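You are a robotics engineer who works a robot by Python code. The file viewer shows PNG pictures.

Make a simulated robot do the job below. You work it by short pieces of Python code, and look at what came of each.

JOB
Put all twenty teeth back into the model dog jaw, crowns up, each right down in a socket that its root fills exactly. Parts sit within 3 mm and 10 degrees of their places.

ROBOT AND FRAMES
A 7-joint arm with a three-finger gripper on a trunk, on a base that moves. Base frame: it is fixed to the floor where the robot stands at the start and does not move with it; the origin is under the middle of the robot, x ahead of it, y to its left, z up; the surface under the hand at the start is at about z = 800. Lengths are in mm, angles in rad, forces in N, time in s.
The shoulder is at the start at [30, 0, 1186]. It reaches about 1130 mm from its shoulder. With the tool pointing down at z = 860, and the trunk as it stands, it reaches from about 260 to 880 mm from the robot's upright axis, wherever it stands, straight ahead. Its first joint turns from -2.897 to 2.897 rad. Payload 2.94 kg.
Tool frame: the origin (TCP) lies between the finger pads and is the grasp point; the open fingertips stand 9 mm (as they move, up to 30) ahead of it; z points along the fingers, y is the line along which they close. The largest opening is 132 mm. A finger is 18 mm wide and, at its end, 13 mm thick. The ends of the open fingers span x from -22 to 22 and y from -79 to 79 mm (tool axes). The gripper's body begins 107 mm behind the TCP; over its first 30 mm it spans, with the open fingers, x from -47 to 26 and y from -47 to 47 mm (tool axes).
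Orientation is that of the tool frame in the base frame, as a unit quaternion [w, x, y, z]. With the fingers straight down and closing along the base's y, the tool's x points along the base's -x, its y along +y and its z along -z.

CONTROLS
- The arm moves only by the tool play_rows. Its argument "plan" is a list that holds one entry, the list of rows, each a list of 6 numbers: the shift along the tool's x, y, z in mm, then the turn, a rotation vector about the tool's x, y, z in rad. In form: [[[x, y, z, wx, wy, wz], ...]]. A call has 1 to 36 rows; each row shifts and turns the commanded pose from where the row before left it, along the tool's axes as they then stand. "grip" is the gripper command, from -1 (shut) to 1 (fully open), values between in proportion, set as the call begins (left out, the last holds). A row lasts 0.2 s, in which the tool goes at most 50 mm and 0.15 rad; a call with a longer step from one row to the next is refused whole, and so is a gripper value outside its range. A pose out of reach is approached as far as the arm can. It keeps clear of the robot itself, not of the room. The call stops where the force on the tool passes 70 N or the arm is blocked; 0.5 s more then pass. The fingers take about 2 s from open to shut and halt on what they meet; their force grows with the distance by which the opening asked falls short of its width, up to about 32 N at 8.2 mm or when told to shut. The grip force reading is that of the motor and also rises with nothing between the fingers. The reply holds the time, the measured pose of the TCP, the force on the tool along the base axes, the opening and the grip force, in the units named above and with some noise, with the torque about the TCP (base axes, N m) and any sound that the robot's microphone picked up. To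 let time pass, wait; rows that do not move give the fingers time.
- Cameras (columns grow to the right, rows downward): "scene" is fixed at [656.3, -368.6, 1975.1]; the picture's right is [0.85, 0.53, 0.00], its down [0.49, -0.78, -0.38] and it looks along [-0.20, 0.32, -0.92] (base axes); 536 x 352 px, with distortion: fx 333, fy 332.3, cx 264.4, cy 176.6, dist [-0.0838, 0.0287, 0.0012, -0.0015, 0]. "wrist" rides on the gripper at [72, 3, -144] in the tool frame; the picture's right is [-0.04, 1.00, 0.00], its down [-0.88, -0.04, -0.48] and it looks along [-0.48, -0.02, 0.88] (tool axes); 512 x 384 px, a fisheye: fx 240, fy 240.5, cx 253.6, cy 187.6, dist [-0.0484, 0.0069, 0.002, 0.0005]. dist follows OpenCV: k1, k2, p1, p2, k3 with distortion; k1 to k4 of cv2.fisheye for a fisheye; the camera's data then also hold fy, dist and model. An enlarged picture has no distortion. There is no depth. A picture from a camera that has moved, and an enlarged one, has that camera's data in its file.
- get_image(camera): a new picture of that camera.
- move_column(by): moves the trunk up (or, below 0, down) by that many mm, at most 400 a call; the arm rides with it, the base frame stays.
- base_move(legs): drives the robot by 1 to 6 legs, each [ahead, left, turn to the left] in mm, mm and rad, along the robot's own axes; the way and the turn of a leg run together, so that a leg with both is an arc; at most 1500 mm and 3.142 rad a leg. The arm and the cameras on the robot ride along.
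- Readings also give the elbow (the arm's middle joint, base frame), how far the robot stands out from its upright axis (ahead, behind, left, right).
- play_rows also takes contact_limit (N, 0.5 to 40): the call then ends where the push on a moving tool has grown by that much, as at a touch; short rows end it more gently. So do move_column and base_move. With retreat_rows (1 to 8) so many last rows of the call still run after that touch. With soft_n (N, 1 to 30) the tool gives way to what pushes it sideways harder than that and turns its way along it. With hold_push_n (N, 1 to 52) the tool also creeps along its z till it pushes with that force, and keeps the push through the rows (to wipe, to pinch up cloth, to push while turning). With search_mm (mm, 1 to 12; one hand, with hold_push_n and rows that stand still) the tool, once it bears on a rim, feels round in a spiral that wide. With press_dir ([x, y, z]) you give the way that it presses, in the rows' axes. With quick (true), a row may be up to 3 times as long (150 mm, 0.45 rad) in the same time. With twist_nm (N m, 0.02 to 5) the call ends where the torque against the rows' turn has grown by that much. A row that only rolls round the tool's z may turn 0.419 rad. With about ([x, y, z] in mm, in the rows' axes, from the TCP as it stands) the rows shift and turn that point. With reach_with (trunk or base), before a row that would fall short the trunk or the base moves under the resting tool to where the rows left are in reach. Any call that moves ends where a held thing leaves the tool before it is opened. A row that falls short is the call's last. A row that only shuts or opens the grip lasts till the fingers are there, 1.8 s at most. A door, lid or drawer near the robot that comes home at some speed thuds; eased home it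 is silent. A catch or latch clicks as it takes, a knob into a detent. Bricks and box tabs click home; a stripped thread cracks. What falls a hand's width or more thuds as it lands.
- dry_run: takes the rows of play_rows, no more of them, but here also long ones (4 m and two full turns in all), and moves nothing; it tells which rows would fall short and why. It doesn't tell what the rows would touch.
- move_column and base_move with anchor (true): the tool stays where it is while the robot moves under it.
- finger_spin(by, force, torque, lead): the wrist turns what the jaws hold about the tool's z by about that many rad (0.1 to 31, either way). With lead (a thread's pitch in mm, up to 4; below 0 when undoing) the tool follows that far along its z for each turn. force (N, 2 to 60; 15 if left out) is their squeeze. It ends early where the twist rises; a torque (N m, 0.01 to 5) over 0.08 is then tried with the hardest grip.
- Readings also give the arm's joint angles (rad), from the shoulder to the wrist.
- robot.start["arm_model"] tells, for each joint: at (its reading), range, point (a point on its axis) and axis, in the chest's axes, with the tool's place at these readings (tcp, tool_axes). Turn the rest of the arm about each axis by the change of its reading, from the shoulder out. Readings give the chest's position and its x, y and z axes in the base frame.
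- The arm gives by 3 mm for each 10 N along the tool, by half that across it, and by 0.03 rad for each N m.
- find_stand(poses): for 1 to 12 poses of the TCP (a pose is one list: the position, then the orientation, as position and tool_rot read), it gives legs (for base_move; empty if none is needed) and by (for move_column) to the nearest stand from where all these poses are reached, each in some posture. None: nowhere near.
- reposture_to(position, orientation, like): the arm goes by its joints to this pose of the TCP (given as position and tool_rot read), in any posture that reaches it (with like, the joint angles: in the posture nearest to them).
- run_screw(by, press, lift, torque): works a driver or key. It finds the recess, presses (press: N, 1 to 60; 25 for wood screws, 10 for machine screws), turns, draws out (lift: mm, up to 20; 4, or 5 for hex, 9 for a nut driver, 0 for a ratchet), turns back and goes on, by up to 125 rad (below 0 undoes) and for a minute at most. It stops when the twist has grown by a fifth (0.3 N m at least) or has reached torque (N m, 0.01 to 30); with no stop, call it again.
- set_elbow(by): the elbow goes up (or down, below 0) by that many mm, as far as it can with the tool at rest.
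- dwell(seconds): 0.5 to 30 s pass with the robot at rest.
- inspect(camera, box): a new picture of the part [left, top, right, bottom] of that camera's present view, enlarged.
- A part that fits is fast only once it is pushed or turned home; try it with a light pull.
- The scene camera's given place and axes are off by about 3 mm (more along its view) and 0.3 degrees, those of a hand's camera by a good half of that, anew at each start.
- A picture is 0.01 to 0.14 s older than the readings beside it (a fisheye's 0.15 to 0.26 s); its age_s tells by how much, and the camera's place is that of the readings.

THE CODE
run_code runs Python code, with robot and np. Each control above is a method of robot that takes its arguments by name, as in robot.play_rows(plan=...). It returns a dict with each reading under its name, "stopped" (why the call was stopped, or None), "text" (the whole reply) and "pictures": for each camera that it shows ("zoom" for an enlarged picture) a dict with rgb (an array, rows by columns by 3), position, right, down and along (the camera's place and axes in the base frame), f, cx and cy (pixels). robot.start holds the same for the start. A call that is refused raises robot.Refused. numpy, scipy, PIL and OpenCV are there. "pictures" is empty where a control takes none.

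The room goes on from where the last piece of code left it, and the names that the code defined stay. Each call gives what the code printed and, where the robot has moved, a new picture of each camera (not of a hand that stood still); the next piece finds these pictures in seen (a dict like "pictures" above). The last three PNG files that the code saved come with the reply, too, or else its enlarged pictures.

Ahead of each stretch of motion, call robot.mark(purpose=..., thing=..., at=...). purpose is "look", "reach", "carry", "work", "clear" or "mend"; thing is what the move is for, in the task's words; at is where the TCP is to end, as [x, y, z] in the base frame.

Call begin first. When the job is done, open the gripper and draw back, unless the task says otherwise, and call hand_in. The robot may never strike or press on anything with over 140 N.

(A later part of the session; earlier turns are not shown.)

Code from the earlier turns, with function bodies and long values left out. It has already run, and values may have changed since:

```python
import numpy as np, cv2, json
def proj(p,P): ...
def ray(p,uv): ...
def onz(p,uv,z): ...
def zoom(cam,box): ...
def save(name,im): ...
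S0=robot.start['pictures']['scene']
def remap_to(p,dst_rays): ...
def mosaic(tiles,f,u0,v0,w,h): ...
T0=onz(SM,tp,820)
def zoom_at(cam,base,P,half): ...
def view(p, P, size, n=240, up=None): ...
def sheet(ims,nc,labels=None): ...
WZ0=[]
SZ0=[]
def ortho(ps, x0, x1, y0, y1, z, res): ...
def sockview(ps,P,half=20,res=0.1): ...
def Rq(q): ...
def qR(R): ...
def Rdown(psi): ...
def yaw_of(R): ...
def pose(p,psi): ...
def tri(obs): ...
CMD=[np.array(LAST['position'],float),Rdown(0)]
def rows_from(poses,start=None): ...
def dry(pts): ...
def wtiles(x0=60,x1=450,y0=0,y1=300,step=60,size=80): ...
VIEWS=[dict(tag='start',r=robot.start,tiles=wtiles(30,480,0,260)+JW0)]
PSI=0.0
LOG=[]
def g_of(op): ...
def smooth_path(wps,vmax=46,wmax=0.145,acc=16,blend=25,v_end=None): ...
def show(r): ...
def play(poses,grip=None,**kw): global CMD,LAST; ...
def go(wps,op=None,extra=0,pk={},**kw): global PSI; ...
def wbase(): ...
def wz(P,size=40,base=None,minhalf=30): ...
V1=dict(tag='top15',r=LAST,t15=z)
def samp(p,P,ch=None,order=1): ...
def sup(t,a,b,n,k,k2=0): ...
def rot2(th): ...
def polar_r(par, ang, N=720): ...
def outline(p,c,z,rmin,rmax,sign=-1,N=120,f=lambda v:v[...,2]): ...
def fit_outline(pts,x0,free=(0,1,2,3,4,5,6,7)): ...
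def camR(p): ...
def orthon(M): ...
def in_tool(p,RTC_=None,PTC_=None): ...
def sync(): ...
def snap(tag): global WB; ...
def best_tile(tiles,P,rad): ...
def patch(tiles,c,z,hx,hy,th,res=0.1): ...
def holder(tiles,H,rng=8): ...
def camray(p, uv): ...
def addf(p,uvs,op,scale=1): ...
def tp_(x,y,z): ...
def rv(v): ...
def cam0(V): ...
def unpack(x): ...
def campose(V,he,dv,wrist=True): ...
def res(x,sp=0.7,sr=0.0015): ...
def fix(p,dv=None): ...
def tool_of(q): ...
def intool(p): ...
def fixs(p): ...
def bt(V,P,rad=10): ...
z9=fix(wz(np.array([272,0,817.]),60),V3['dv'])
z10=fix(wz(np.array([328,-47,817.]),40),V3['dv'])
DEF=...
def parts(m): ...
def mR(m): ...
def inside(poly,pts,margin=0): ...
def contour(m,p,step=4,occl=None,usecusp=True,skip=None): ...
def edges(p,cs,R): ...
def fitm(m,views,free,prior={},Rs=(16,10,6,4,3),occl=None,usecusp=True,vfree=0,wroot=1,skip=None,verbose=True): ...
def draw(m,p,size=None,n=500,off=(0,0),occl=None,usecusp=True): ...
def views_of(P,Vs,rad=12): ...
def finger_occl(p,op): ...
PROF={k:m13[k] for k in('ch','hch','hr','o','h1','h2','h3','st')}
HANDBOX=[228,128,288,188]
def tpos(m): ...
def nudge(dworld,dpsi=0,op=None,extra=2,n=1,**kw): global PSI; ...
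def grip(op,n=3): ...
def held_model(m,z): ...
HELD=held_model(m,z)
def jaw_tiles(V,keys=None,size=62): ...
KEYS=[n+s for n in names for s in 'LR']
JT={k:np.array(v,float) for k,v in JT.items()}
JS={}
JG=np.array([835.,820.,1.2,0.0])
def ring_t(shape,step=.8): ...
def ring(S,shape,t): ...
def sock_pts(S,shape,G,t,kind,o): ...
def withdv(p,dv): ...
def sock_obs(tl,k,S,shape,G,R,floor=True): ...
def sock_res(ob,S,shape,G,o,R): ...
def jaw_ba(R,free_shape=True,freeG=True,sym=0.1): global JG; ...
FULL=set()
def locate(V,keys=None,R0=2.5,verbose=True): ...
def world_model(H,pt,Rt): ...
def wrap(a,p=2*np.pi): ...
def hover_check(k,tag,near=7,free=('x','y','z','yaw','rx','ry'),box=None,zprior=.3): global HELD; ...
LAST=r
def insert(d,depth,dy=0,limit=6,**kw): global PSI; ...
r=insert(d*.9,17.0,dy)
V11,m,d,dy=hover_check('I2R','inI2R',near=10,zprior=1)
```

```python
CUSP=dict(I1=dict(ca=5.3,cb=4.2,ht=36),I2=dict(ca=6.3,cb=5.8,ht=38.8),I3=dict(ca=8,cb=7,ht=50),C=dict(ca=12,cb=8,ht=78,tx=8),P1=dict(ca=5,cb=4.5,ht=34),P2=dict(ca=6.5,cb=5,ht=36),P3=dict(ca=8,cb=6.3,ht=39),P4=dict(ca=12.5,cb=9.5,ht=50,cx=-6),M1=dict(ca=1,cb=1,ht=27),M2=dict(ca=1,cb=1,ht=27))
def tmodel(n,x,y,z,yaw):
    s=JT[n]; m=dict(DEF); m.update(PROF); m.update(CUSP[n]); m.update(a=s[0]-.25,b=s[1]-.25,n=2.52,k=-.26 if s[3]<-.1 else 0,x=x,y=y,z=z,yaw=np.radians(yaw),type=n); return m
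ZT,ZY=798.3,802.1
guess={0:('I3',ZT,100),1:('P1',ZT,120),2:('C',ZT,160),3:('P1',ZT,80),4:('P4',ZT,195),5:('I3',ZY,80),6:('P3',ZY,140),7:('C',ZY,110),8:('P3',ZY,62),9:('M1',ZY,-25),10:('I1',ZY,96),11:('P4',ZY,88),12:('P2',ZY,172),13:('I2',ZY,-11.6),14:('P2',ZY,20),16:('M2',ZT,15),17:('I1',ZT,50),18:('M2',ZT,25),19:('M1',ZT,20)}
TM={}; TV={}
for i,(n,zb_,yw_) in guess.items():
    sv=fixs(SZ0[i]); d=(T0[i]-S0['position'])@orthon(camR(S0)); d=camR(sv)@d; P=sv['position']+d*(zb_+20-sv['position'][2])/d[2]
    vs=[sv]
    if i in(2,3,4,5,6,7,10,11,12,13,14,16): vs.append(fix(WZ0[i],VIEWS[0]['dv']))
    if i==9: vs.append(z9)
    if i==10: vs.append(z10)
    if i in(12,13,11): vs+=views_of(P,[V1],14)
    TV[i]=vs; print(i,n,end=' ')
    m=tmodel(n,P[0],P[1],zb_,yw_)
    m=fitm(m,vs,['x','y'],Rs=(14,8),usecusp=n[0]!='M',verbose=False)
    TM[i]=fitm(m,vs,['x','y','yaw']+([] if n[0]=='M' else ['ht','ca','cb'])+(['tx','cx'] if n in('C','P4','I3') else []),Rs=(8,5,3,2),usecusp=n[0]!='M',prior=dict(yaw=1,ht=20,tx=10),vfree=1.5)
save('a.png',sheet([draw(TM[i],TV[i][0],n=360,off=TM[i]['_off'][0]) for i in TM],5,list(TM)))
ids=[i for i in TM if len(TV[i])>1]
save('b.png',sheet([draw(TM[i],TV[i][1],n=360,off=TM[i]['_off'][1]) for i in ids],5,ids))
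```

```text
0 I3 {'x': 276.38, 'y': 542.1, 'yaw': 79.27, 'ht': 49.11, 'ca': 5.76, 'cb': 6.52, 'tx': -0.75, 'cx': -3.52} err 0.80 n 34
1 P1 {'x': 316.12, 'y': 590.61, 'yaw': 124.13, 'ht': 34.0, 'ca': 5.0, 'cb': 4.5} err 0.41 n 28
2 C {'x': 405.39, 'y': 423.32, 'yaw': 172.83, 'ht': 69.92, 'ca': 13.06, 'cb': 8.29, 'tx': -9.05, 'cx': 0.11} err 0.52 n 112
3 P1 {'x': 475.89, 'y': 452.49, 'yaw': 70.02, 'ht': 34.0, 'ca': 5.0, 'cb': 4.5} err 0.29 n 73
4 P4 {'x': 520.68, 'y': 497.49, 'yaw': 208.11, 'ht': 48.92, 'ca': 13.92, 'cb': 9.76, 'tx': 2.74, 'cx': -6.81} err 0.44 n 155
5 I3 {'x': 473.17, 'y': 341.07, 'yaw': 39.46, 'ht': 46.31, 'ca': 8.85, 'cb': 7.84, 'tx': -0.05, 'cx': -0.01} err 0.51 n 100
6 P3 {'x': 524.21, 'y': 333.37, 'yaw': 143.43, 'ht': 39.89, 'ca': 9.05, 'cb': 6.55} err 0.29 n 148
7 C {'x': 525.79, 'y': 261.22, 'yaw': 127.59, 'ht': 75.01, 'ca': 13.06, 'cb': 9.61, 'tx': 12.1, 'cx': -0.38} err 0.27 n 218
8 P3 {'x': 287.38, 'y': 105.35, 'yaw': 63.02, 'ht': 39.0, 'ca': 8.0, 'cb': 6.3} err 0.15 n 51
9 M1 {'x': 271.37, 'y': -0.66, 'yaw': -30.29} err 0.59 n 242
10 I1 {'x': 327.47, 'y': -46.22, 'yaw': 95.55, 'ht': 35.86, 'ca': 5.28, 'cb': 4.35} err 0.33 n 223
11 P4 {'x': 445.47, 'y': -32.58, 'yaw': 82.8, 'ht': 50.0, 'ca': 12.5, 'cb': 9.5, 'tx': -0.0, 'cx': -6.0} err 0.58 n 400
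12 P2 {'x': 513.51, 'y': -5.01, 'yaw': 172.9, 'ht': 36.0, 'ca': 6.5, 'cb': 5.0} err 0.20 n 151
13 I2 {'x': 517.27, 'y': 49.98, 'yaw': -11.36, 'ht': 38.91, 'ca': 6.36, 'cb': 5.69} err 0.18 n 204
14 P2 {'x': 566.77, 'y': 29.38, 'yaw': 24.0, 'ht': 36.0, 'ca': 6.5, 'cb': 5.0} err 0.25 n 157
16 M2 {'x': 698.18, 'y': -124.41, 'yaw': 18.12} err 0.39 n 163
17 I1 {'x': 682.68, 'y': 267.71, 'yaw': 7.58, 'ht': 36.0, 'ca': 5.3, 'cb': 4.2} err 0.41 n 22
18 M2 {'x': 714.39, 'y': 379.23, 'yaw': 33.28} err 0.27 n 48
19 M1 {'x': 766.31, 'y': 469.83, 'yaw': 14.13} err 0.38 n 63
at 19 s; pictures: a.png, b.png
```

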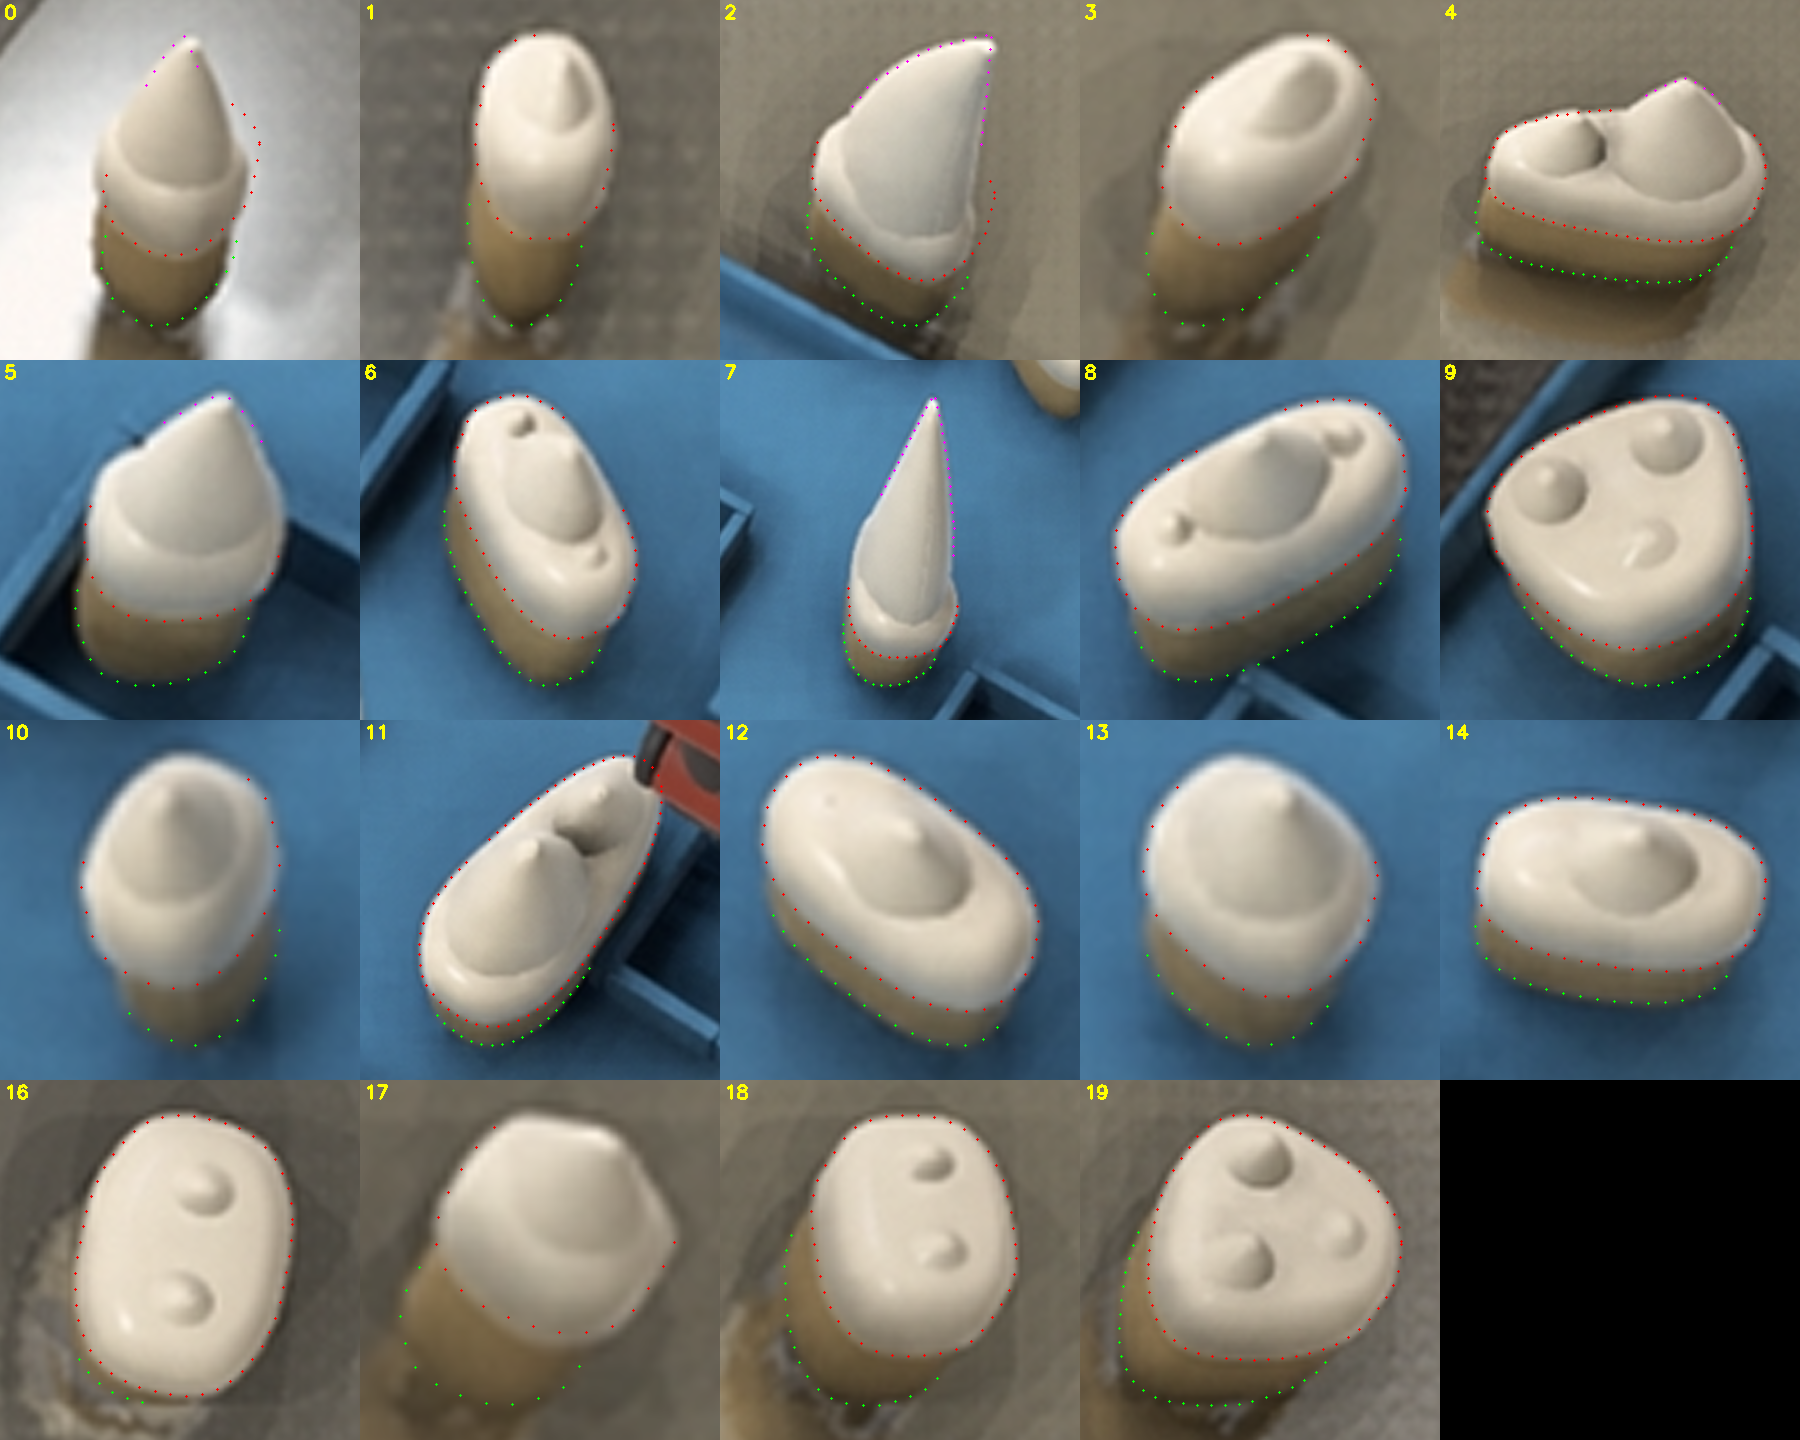

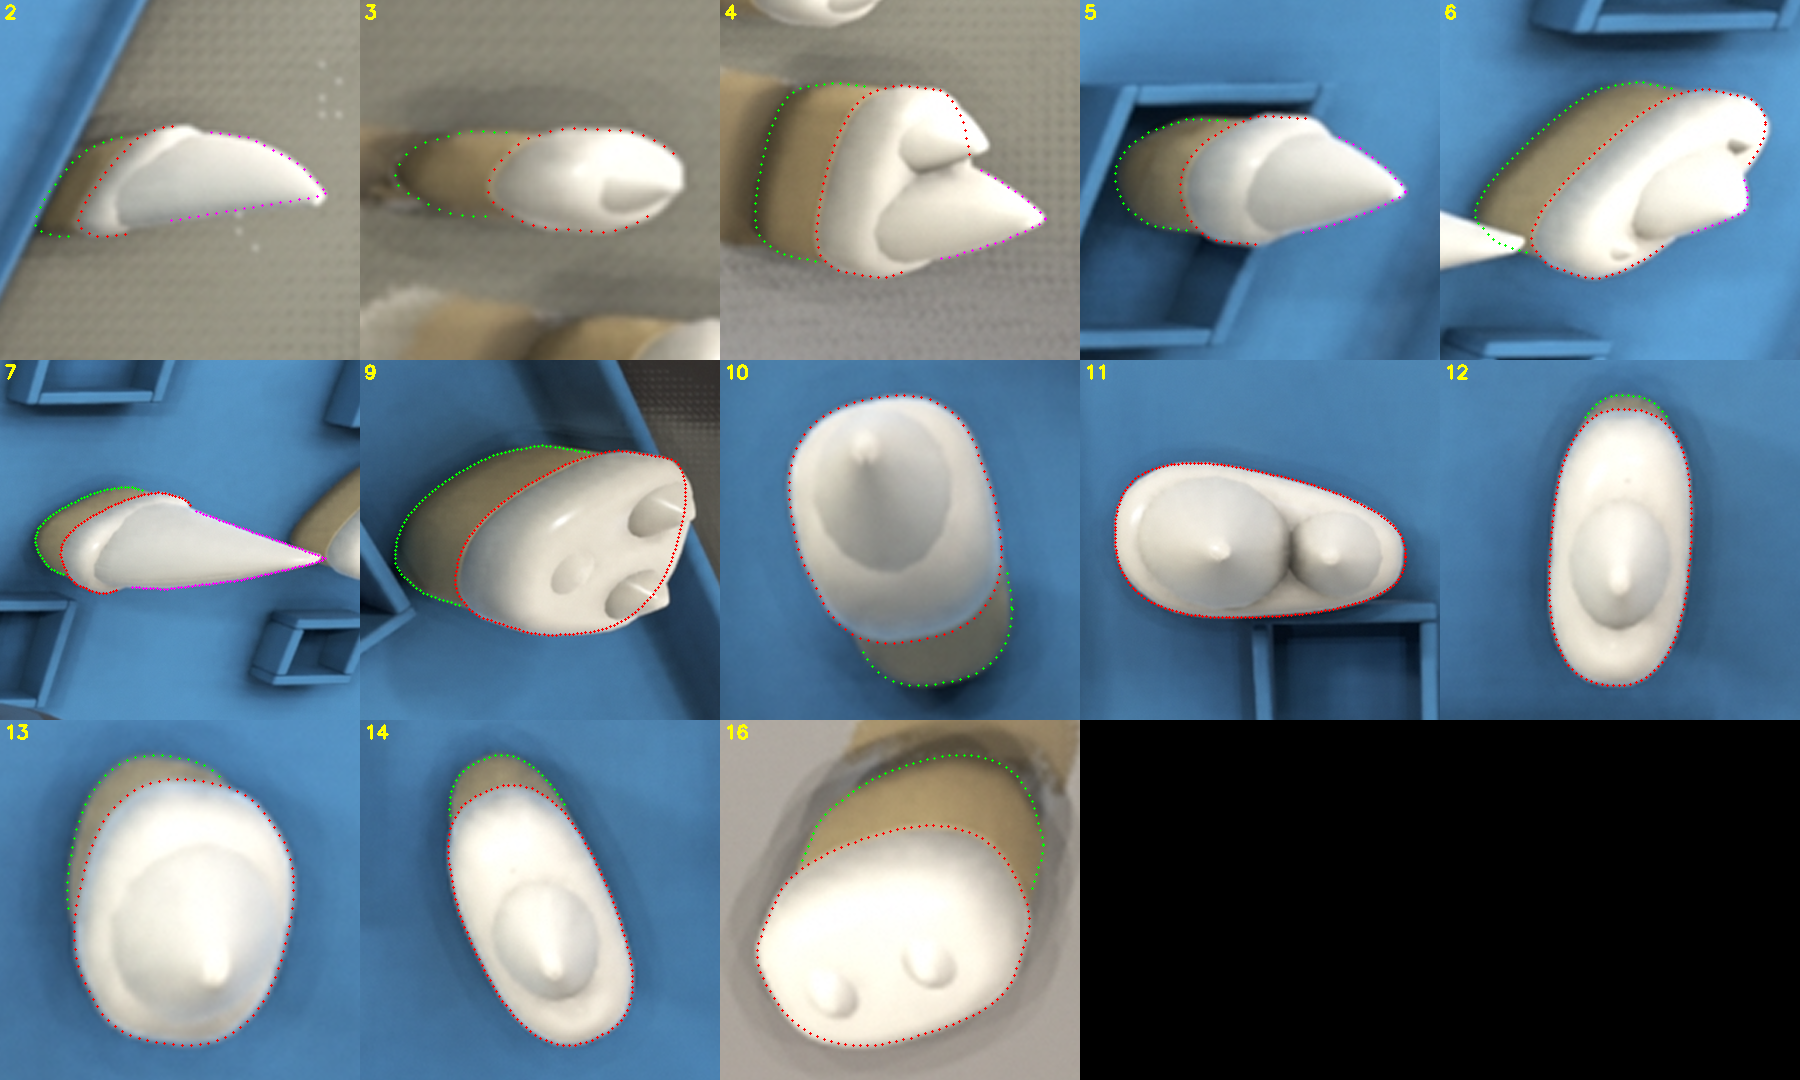

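```python
TM[2]=fitm(dict(TM[2],yaw=np.radians(-12),tx=12.1,cx=-.4,ht=75,cb=9.6),TV[2],['x','y','yaw'],Rs=(10,6,3,2),prior=dict(yaw=1),vfree=1.5)
CUSP['C']=dict(ca=13,cb=9.3,ht=75,tx=12,cx=-.4); CUSP['I3']=dict(ca=8.7,cb=7.6,ht=46.3); CUSP['P3']=dict(ca=9,cb=6.5,ht=39.9); CUSP['P4']=dict(ca=13.5,cb=9.7,ht=49,cx=-6.5,tx=1.5)
for i in(0,5): TM[i].update(CUSP['I3'],cx=0,tx=0)
SEAT={}
def seated(k,m,V=None,z0=None,near=9,pic='a.png'):
    if V is None:
        V=snap('rel'+k); z0=zoom('wrist',HANDBOX if m['a']<11 and m['b']<11 else BIGBOX); V['tiles']=[z0]
        ks=sorted([q for q in KEYS if q not in FULL and q!=k],key=lambda q:np.linalg.norm(JS[q][:2]-JS[k][:2]))
        jaw_tiles(V,ks[:near]); locate(V,ks)
    z=fix(z0,V['dv']); pt,Rt=tool_of(z); oc=finger_occl(z,LAST['opening'])
    per=2*np.pi if abs(JT[k[:-1]][3])>.1 else np.pi
    m=dict(m,x=JS[k][0],y=JS[k][1],z=820.2,rx=0,ry=0,yaw=m['yaw']+wrap(JS[k][2]-m['yaw'],per))
    m=fitm(m,[z],['x','y','z','yaw'],occl=[oc],Rs=(12,8,5,3),prior=dict(x=.03,y=.03,z=5),wroot=0)
    print(k,'bottom z %.2f'%m['z'],'tcp',pt.round(2)); SEAT[k]=m; CMD[0]=pt.copy()
    if pic: save(pic,draw(m,z,size=512,n=700,occl=oc))
    return m
BIGBOX=[213,113,303,203]
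robot.mark(purpose='clear',thing='second incisor tooth',at=[393,-439,910])
r=grip(27,1)
FULL.add('I2R'); ms=seated('I2R',m)
```

```text
{'x': 405.89, 'y': 423.0, 'yaw': -25.79} err 0.42 n 111
{'t': 20.0, 'stopped': None, 'position': [391.7, -441.7, 867.7], 'wrist_force': [-1.2, 0.5, 2.4], 'opening': 26.7, 'grasp_force': 0.1} yaw 25.29 tilt [-0.08  0.34] q7 -1.328 []
cam in tool [  71.09    3.55 -143.88]
9 tiles
located [0.16 0.26 0.  ] [ 0. -0. -0.] med 0.225 inl 7 / 17 ['I3R', 'I2L']
{'x': 392.82, 'y': -438.87, 'z': 820.75, 'yaw': 25.93} err 0.00 n 153
I2R bottom z 820.75 tcp [ 392.73 -441.86  867.73]
at 20 s; pictures: scene, wrist, a.png
```

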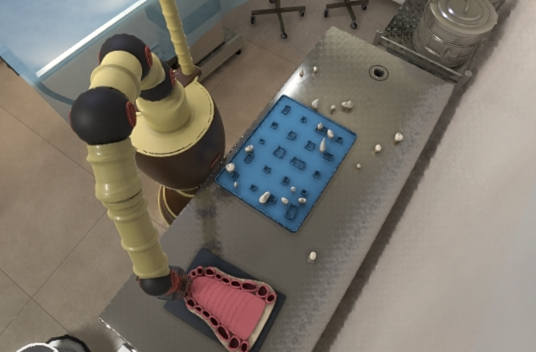

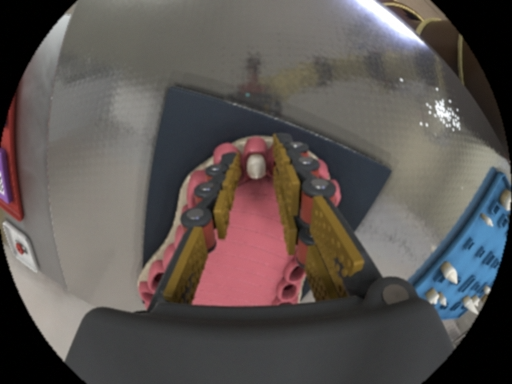

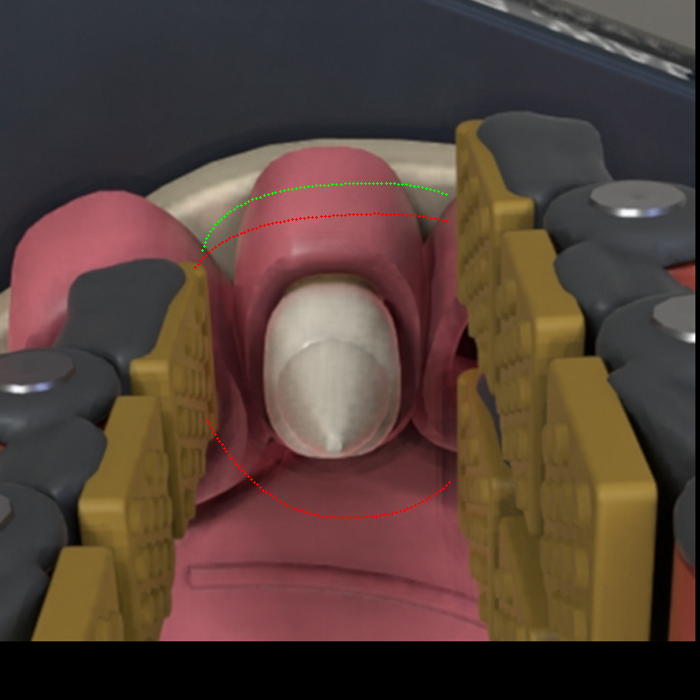

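```python
V=VIEWS[-1]; z0=zoom('wrist',HANDBOX)
jaw_tiles(V,['P2R','P3R','P4R','P3L','P4L','M1L','M2L','M1R','M2R'])
locate(V,R0=3.5)
ms=seated('I2R',dict(HELD['m'],yaw=np.radians(25)),V,z0)
tl=[fix(t,V['dv']) for t in V['tiles']]
im=ortho(tl,365,660,-520,-290,JG[0],0.25)
for q in KEYS:
    P,_=ring(JS[q],JT[q[:-1]],ring_t(JT[q[:-1]],1))
    for u in P: cv2.circle(im,(int((-290-u[1])/.25),int((660-u[0])/.25)),1,(0,255,255),-1)
save('b.png',im)
```

```text
4 tiles
located [-0.41  1.67  0.06] [ 0.04  0.02 -0.03] med 0.075 inl 156 / 238 ['I1R', 'I2L', 'P2L', 'P3L', 'P4L', 'P4R', 'M1R']
{'x': 392.86, 'y': -438.94, 'z': 821.08, 'yaw': 35.27} err 0.91 n 183
I2R bottom z 821.08 tcp [ 392.12 -440.39  867.79]
at 20 s; pictures: a.png, b.png
```

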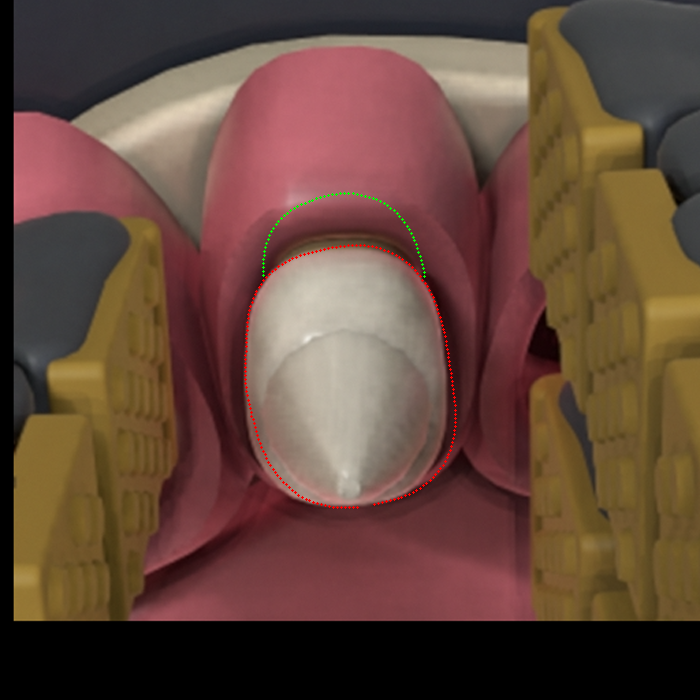

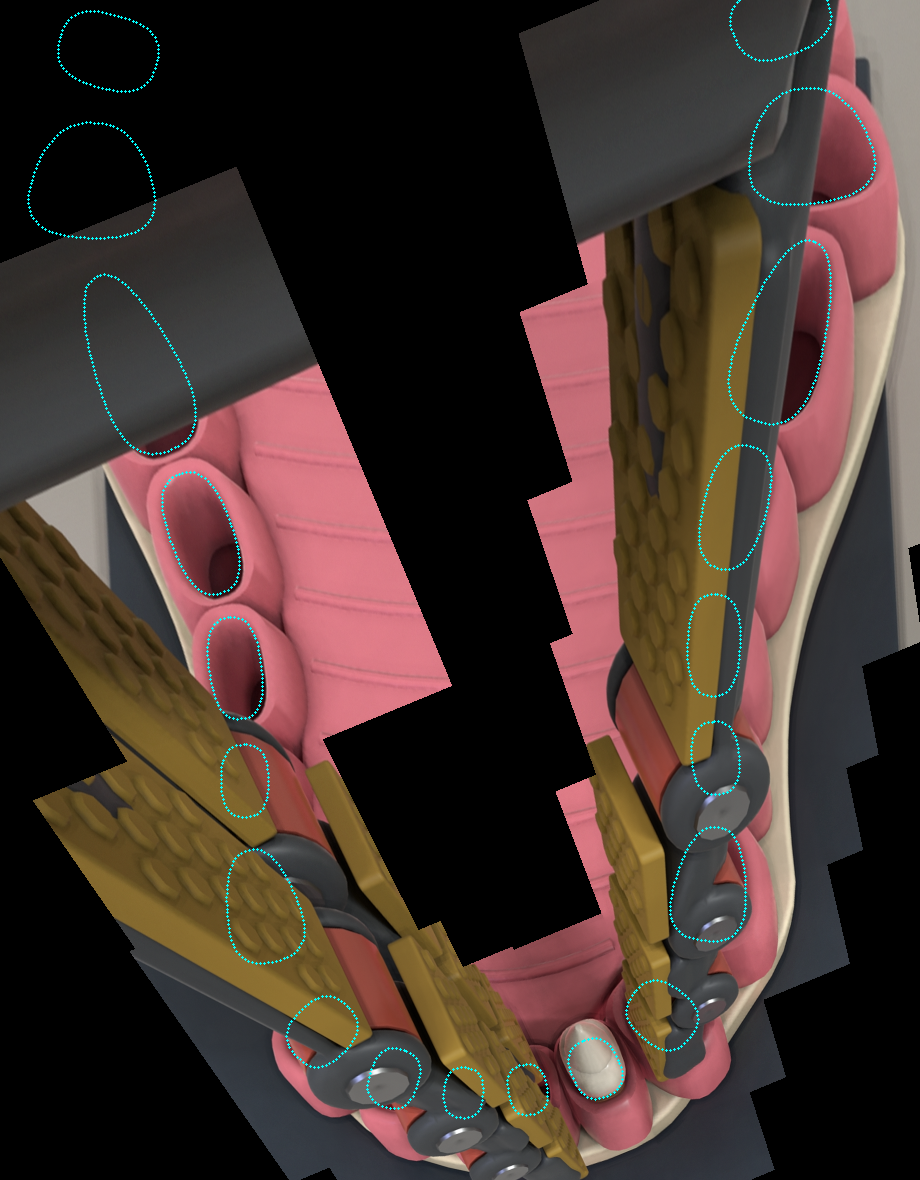

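```python
GZ=49.0
def pick_look(i,tag,box=None,free=('x','y','z','yaw'),Rs=(26,16,10,6,4),pic='a.png',shape=()):
    V=snap(tag); m0=TM[i]; box=box or (HANDBOX if max(m0['a'],m0['b'])<11 else BIGBOX)
    z0=zoom('wrist',box); V['hand']=z0; z=fix(z0); pc,Rt=tool_of(z)
    z=withdv(z,np.r_[(np.array(LAST['position'])-pc)*.5,0,0,0]); pt,Rt=tool_of(z); oc=finger_occl(z,LAST['opening'])
    uc=m0['type'][0]!='M'
    m=fitm(m0,[z],['x','y'],occl=[oc],Rs=(45,30,20),usecusp=uc,verbose=False)
    m=fitm(m,[z],list(free)+list(shape),occl=[oc],Rs=Rs,prior=dict(z=.12,yaw=.5),usecusp=uc)
    TMnow[i]=(m,z); CMD[0]=pt.copy()
    print('tcp',pt.round(2),'tooth in tool',(Rt.T@(tpos(m)-pt)).round(2),'rel yaw %.2f'%np.degrees(wrap(m['yaw']-yaw_of(Rt))))
    if pic: save(pic,draw(m,z,size=512,n=700,occl=oc,usecusp=uc))
    return m,pt,Rt
TMnow={}
def fetch(i,psi_deg,op,via,xoff=0,lift=912,above=6,thing='tooth'):
    m=TM[i]; psi=np.radians(psi_deg); c=tpos(m)+mR(m)@np.array([xoff,0,0]); tg=c+[0,0,GZ+above]
    robot.mark(purpose='reach',thing=thing,at=(c+[0,0,GZ]).tolist())
    p=CMD[0]; top=max(tg[2]+45,via)
    return go([[p[0],p[1],max(lift,via),PSI],[tg[0],tg[1],top,psi],list(tg)+[psi]],op=op,extra=2,pk=dict(blend=[max(10,max(lift,via)-895),top-tg[2]-20],acc=14))
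def settle(i,rel_deg,xoff=0,op=None):
    m,z=TMnow[i]; pt,Rt=tool_of(z); c=tpos(m)+mR(m)@np.array([xoff,0,0])
    dpsi=wrap(m['yaw']-np.radians(rel_deg)-yaw_of(Rt),np.pi); d=c+[0,0,GZ]-pt
    print('settle',d.round(2),np.degrees(dpsi).round(2))
    return nudge(d,dpsi,n=max(2,int(abs(dpsi)/.1)+1),op=op)
r=fetch(10,95.6,27,920,thing='first incisor tooth')
m,pt,Rt=pick_look(10,'pre10')
```

```text
{'t': 24.1, 'stopped': None, 'position': [326.3, -47.8, 855.8], 'wrist_force': [-0.2, 1.0, 0.0], 'opening': 26.7, 'grasp_force': 0.1} yaw 95.43 tilt [-0.15 -0.17] q7 -1.806 []
cam in tool [  72.3     2.64 -142.9 ]
{'x': 327.4, 'y': -47.1, 'z': 802.09, 'yaw': 96.82} err 0.54 n 155
tcp [326.94 -47.99 855.35] tooth in tool [-1.07 -0.69 53.25] rel yaw 1.19
at 24 s; pictures: scene, wrist, a.png
```

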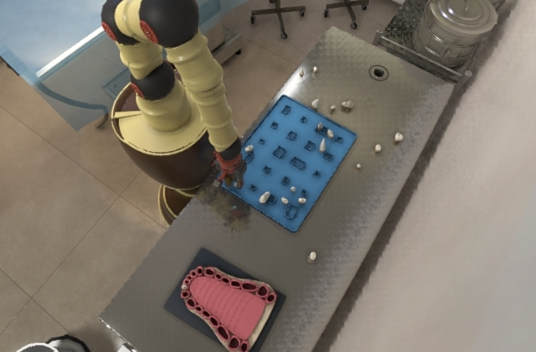

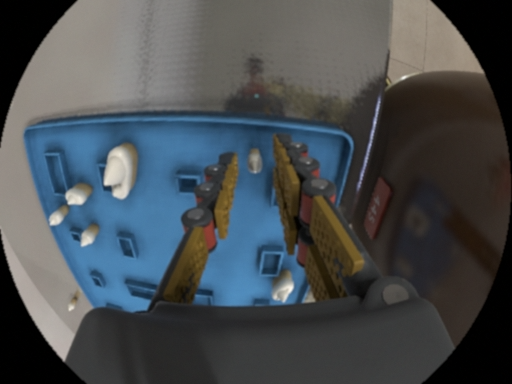

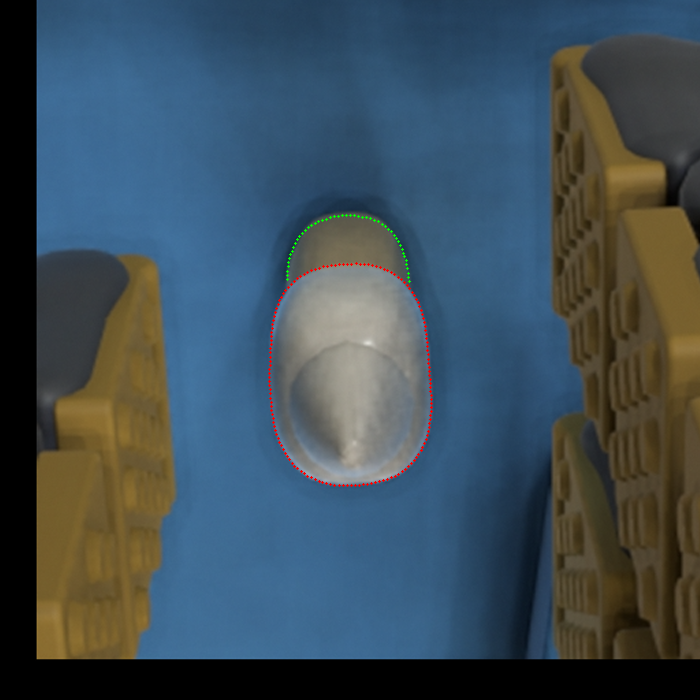

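```python
def close_on(i,width,sq=4.6,rel=None):
    global HELD
    m,z=TMnow[i]
    r=grip(width-sq,3)
    V=snap('held%d'%i); z0=zoom('wrist',HANDBOX if max(m['a'],m['b'])<11 else BIGBOX); V['hand']=z0
    pt0,_=tool_of(z); z2=fix(z0); pc,Rt=tool_of(z2)
    # same height as at the last look (mean of four readings)
    pr=(pc+np.array(LAST['position']))/2; z2=withdv(z2,np.r_[(pr+pt0)/2-pc,0,0,0]); pt,Rt=tool_of(z2)
    oc=finger_occl(z2,r['opening']); uc=m['type'][0]!='M'
    m=fitm(m,[z2],['x','y'],occl=[oc],Rs=(20,12),usecusp=uc,verbose=False)
    m=fitm(m,[z2],['x','y','z','yaw','rx','ry'],occl=[oc],Rs=(10,6,4,3),prior=dict(z=.12,rx=.02,ry=.02,yaw=.5),usecusp=uc)
    HELD=held_model(m,z2); HELD['i']=i; CMD[0]=pt.copy()
    print('in hand',HELD['t'].round(2),'rel yaw %.2f'%np.degrees(wrap(m['yaw']-yaw_of(Rt))),'axis',np.degrees(HELD['R'][:2,2]).round(1))
    save('b.png',draw(m,z2,size=512,n=700,occl=oc,usecusp=uc)); return m
def take(i,rel,width,xoff=0,op=None,tol=(1.6,1.5,1.6)):
    settle(i,rel,xoff,op)
    TM[i]=TMnow[i][0]
    m,pt,Rt=pick_look(i,'at%d'%i)
    e=Rt.T@(tpos(m)+mR(m)@np.array([xoff,0,0])-pt)-[0,0,GZ]
    if (np.abs(e)<tol).all(): return close_on(i,width)
    print('NOT CLOSED',e.round(2))
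m=take(10,0,11.1,op=21)
```

```text
settle [ 0.46  0.89 -4.26] 1.19
{'t': 25.8, 'stopped': None, 'position': [328.0, -46.0, 850.6], 'wrist_force': [0.0, 0.0, -0.2], 'opening': 21.2, 'grasp_force': 0.3} yaw 96.49 tilt [ 0.17 -0.15] q7 -1.84 []
cam in tool [  71.23    3.64 -143.4 ]
{'x': 328.25, 'y': -45.32, 'z': 801.96, 'yaw': 96.75} err 0.63 n 159
tcp [328.   -45.59 850.46] tooth in tool [-0.37 -0.22 48.49] rel yaw 0.17
{'t': 26.9, 'stopped': None, 'position': [328.1, -46.1, 850.2], 'wrist_force': [0.8, -0.1, -0.1], 'opening': 10.7, 'grasp_force': 13.3} yaw 96.49 tilt [ 0.01 -0.16] q7 -1.834 []
cam in tool [  71.12    3.93 -143.5 ]
{'x': 327.98, 'y': -45.19, 'z': 801.88, 'yaw': 94.88, 'rx': -0.46, 'ry': -0.59} err 0.68 n 102
in hand [-6.000e-01  1.000e-02  4.839e+01] rel yaw -1.70 axis [-0.3  0.5]
at 27 s; pictures: scene, wrist, a.png, b.png
```

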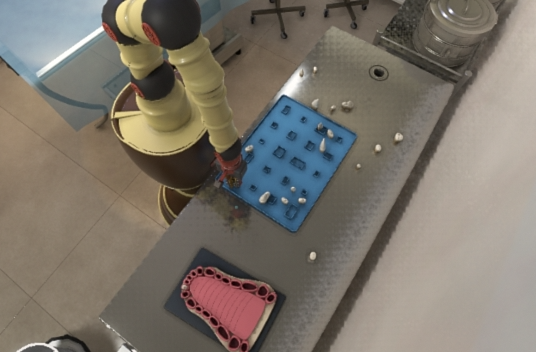

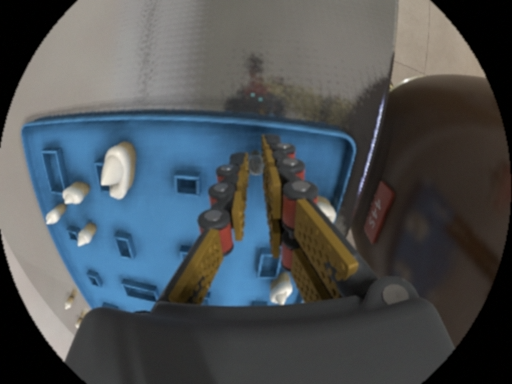

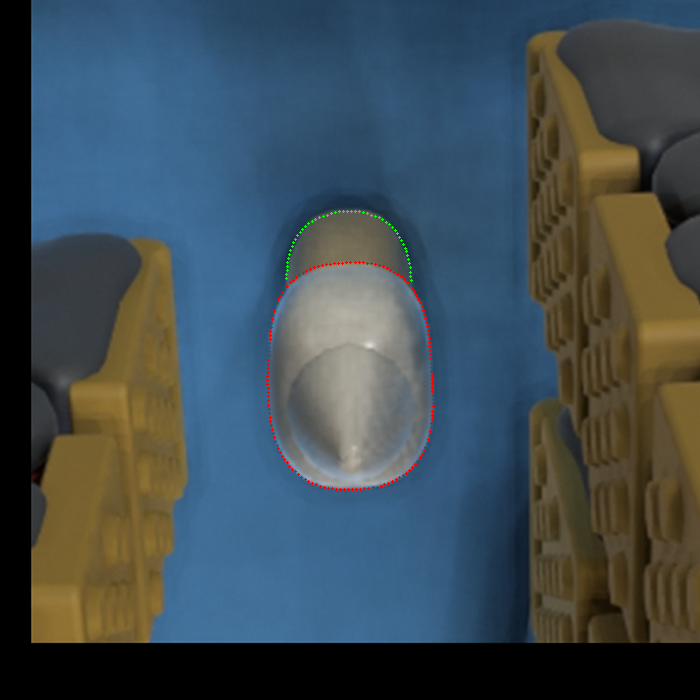

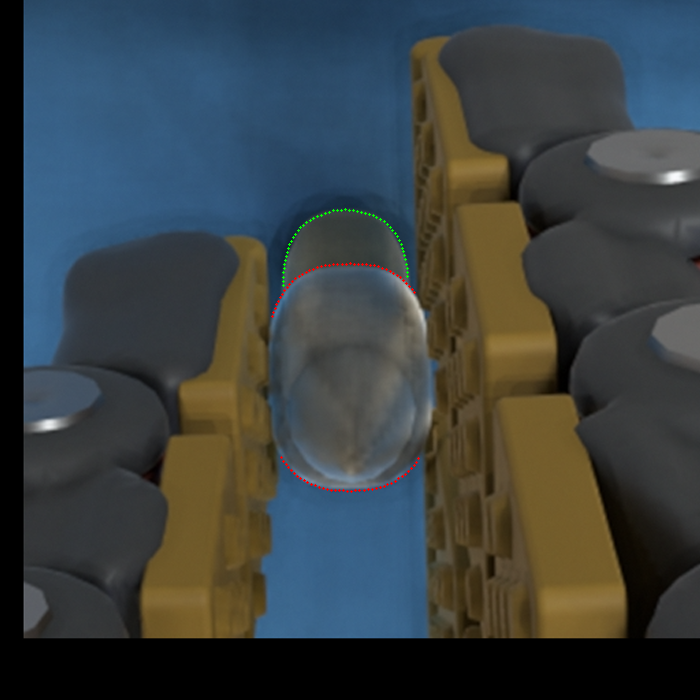

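```python
def place_pose(k,hint_deg,above):
    mw=world_model(HELD,np.zeros(3),Rdown(PSI)); per=2*np.pi if abs(JT[k[:-1]][3])>.1 else np.pi
    psi=PSI+JS[k][2]-mw['yaw']; psi=np.radians(hint_deg)+wrap(psi-np.radians(hint_deg),per)
    return np.r_[JS[k][:2],JG[0]+above]-Rdown(psi)@HELD['t'],psi
def carry(k,hint_deg,via,thing,above=5,mid=(),drop=20):
    tg,psi=place_pose(k,hint_deg,above); print('to',tg.round(1),np.degrees(psi).round(1))
    robot.mark(purpose='carry',thing=thing,at=(tg-[0,0,above+16]).tolist())
    p=CMD[0]; top=max(via if not mid else mid[-1][2],tg[2]+drop+10)
    w=[[p[0],p[1],via,PSI]]+[list(q[:3])+[PSI+(psi-PSI)*q[3]] for q in mid]+[[tg[0],tg[1],top,psi],list(tg)+[psi]]
    r=go(w,extra=2,pk=dict(blend=[max(10,via-p[2]-22)]+[80]*len(mid)+[top-tg[2]-drop*.5],acc=13))
    STAT.append(('carry',tg)); return r
STAT=[]
r=carry('I1L',0,920,'first incisor tooth')
V,m,d,dy=hover_check('I1L','hovI1L',near=12)
```

```text
to [ 386.2 -405.9  889.7] -2.4
{'t': 31.7, 'stopped': None, 'position': [386.9, -406.1, 890.5], 'wrist_force': [-0.4, 0.5, -0.4], 'opening': 10.7, 'grasp_force': 12.9} yaw -2.29 tilt [-0.11  0.  ] q7 -0.812 []
cam in tool [  71.49    3.75 -143.16]
10 tiles
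located [0.03 1.19 0.78] [ 0.   -0.   -0.01] med 0.051 inl 180 / 216 ['I1L', 'I1R', 'I3L', 'I3R', 'CL', 'CR', 'P1R']
{'x': 387.86, 'y': -404.82, 'z': 842.28, 'yaw': -3.66, 'rx': -0.31, 'ry': 0.82} err 0.40 n 104
tcp [ 387.43 -404.92  890.73] in hand [-0.53  0.08 48.45] to go [-1.1  -1.07] dyaw -0.41 above rim 6.02
at 32 s; pictures: scene, wrist, a.png
```

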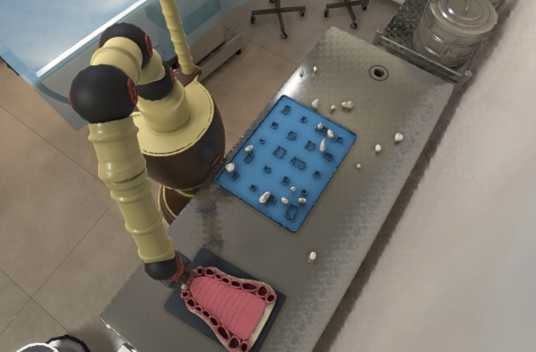

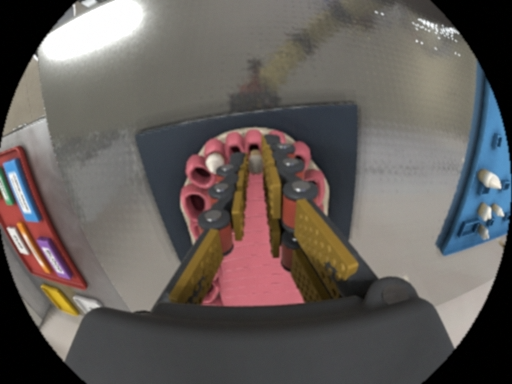

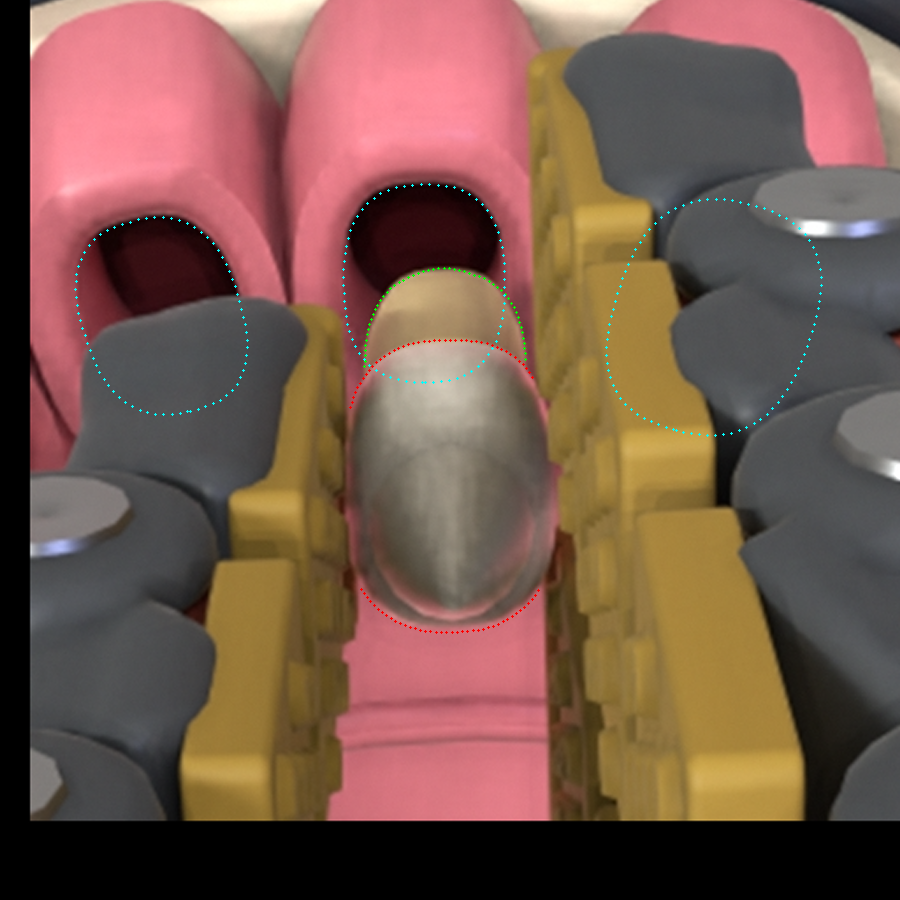

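```python
ZB=820.0
def insert(m,d,dy=0,limit=6,short=0,gain=1.0,**kw):
    global PSI
    p0=CMD[0].copy(); PSI+=dy; R=Rdown(PSI); p1=p0+np.r_[np.array(d)*gain,0]
    h=m['z']-JG[0]; depth=m['z']-ZB-short
    z1=max(h-1.8,0.3); poses=[(p0+(p1-p0)*.6-[0,0,z1*.5],R),(p1-[0,0,z1],R)] if h>3 else [(p1-[0,0,z1],R)]
    zs=[z1]
    while zs[-1]<depth-.01: zs.append(min(depth,zs[-1]+(2.2 if len(zs)<4 else 3.5)))
    poses+=[(p1-[0,0,z_],R) for z_ in zs[1:]]; poses+=[poses[-1]]*2
    r=play(poses,contact_limit=limit,**kw); print('aim z %.1f'%poses[-1][0][2],'mean force',r.get('mean force')); return r
def in_check(k,tag,near=12):
    V=snap(tag); mm=HELD['m']; z0=zoom('wrist',HANDBOX if max(mm['a'],mm['b'])<11 else BIGBOX); V['hand']=z0
    ks=sorted([q for q in KEYS if q not in FULL and q!=k],key=lambda q:np.linalg.norm(JS[q][:2]-JS[k][:2]))
    V['tiles']=[z0]; jaw_tiles(V,ks[:near])
    try: dv=locate(V,ks,R0=3)
    except Exception as e: print('no locate',e); dv=V['dv']=np.zeros(6)
    z=fix(z0,dv); pt,Rt=tool_of(z); oc=finger_occl(z,LAST['opening']); uc=k[0]!='M'
    m=fitm(world_model(HELD,pt,Rt),[z],['x','y','z'],occl=[oc],Rs=(8,5,3),prior=dict(z=.3),wroot=0,usecusp=uc)
    print('tcp',pt.round(2),'bottom z %.2f'%m['z'],'off',(tpos(m)[:2]-JS[k][:2]).round(2),'slip',(Rt.T@(tpos(m)-pt)-HELD['t']).round(2))
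    save('a.png',draw(m,z,size=512,n=700,occl=oc,usecusp=uc)); CMD[0]=pt.copy(); return m
r=insert(m,d,dy)
mi=in_check('I1L','inI1L')
```

```text
{'t': 34.0, 'stopped': None, 'position': [386.5, -406.1, 869.3], 'wrist_force': [3.7, -1.6, 0.3], 'opening': 10.7, 'grasp_force': 12.4} yaw -2.64 tilt [0. 0.] q7 -0.81 []
aim z 868.4 mean force [2.79, -0.72, 0.92]
cam in tool [  73.35    1.53 -142.5 ]
10 tiles
located [0.98 2.53 0.9 ] [ 0.01 -0.   -0.01] med 0.062 inl 185 / 214 ['I3L', 'I3R', 'CL', 'CR', 'P1R', 'P3R', 'P4R']
{'x': 386.62, 'y': -405.81, 'z': 820.24} err 0.47 n 103
tcp [ 386.   -405.91  868.99] bottom z 820.24 off [-0.13  0.08] slip [-0.1   0.02  0.3 ]
at 34 s; pictures: scene, wrist, a.png
```

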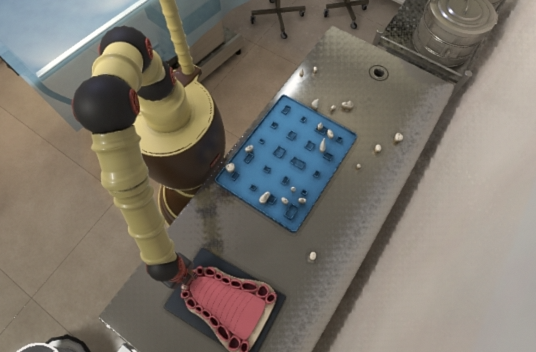

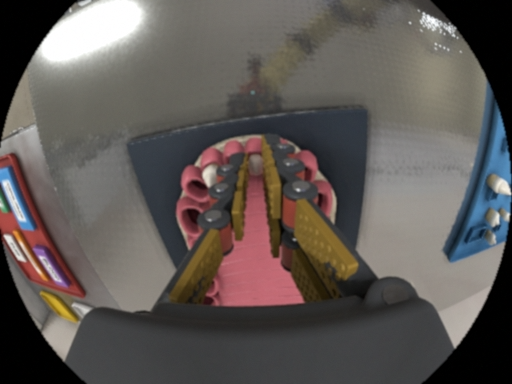

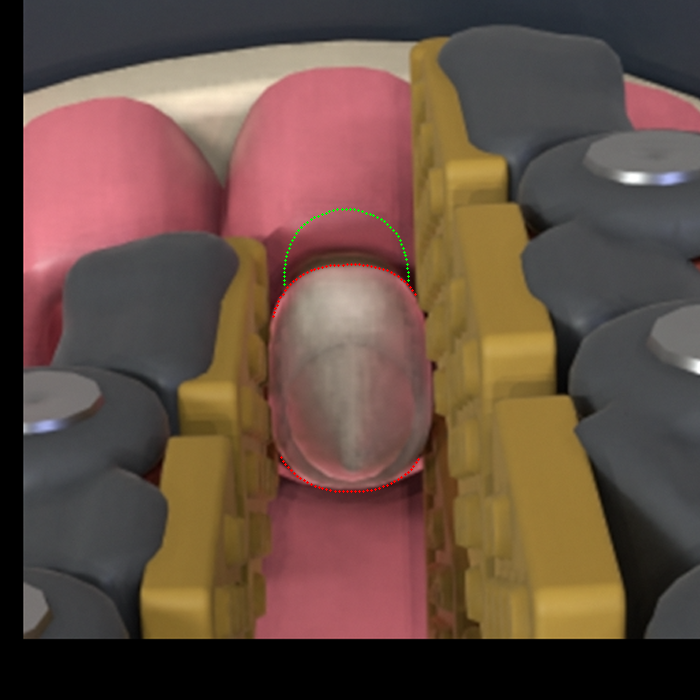

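```python
def release_lift(k,op,thing,up=30):
    p=CMD[0].copy(); R=CMD[1]
    robot.mark(purpose='clear',thing=thing,at=(p+[0,0,up]).tolist())
    FULL.add(k); SEAT[k]=dict(HELD['m'],x=JS[k][0],y=JS[k][1],z=ZB,rx=0,ry=0); DONE[HELD['i']]=k
    return play([(p,R),(p+[0,0,up*.15],R),(p+[0,0,up*.5],R),(p+[0,0,up],R)],grip=g_of(op))
DONE={15:'I2R'}
r=release_lift('I1L',16.5,'first incisor tooth')
def fetch(i,psi_deg,op,via,xoff=0,above=6,thing='tooth',mid=(),clear=895):
    m=TM[i]; psi=np.radians(psi_deg); c=tpos(m)+mR(m)@np.array([xoff,0,0]); tg=c+[0,0,GZ+above]
    robot.mark(purpose='reach',thing=thing,at=(c+[0,0,GZ]).tolist())
    p=CMD[0]; top=max(tg[2]+45,via if not mid else mid[-1][2])
    w=[[p[0],p[1],via,PSI]]+[list(q[:3])+[PSI+(psi-PSI)*q[3]] for q in mid]+[[tg[0],tg[1],top,psi],list(tg)+[psi]]
    return go(w,op=op,extra=2,pk=dict(blend=[max(8,via-max(clear,p[2]))]+[80]*len(mid)+[top-tg[2]-20],acc=14))
r=fetch(17,97,31,915,thing='first incisor tooth')
m,pt,Rt=pick_look(17,'pre17')
```

```text
Traceback (most recent call last):
  File "code43", line 8, in <module>
    r=release_lift('I1L',16.5,'first incisor tooth')
  File "code43", line 5, in release_lift
    FULL.add(k); SEAT[k]=dict(HELD['m'],x=JS[k][0],y=JS[k][1],z=ZB,rx=0,ry=0); DONE[HELD['i']]=k
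                                                                                    ~~~~^^^^^
KeyError: 'i'
at 34 s; pictures: none, as the robot has not moved
```

```python
def held_model(m,z):
    pt,Rt=tool_of(z); return dict(t=Rt.T@(tpos(m)-pt),R=Rt.T@mR(m),m=dict(m),i=HELD.get('i'))
HELD['i']=10
r=release_lift('I1L',16.5,'first incisor tooth')
def fetch(i,psi_deg,op,via,xoff=0,above=6,thing='tooth',mid=(),clear=895):
    m=TM[i]; psi=np.radians(psi_deg); c=tpos(m)+mR(m)@np.array([xoff,0,0]); tg=c+[0,0,GZ+above]
    robot.mark(purpose='reach',thing=thing,at=(c+[0,0,GZ]).tolist())
    p=CMD[0]; top=max(tg[2]+45,via if not mid else mid[-1][2])
    w=[[p[0],p[1],via,PSI]]+[list(q[:3])+[PSI+(psi-PSI)*q[3]] for q in mid]+[[tg[0],tg[1],top,psi],list(tg)+[psi]]
    return go(w,op=op,extra=2,pk=dict(blend=[max(8,via-max(clear,p[2]))]+[80]*len(mid)+[top-tg[2]-20],acc=14))
r=fetch(17,97,31,915,thing='first incisor tooth')
m,pt,Rt=pick_look(17,'pre17')
def scene_look(P,half=42,pic='c.png'):
    z=fixs(zoom_at('scene',S0,np.array(P,float),half))
    if pic: save(pic,cv2.resize(z['rgb'],None,fx=1.6,fy=1.6,interpolation=cv2.INTER_CUBIC))
    return z
scene_look([440,-410,840])
```

```text
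{'t': 35.8, 'stopped': None, 'position': [387.0, -406.5, 900.4], 'wrist_force': [0.3, 0.3, 0.0], 'opening': 16.0, 'grasp_force': 0.1} yaw -2.64 tilt [0. 0.] q7 -0.808 []
{'t': 41.2, 'stopped': None, 'position': [683.9, 267.4, 851.4], 'wrist_force': [-0.3, -1.1, 0.9], 'opening': 30.8, 'grasp_force': 0.0} yaw 96.89 tilt [-0.08 -0.09] q7 -1.302 []
cam in tool [  71.65    2.41 -144.5 ]
{'x': 682.32, 'y': 266.45, 'z': 798.22, 'yaw': -13.68} err 0.67 n 159
tcp [684.54 267.55 851.75] tooth in tool [ 0.67  2.2  53.53] rel yaw -110.73
at 41 s; pictures: scene, wrist, a.png, c.png
```

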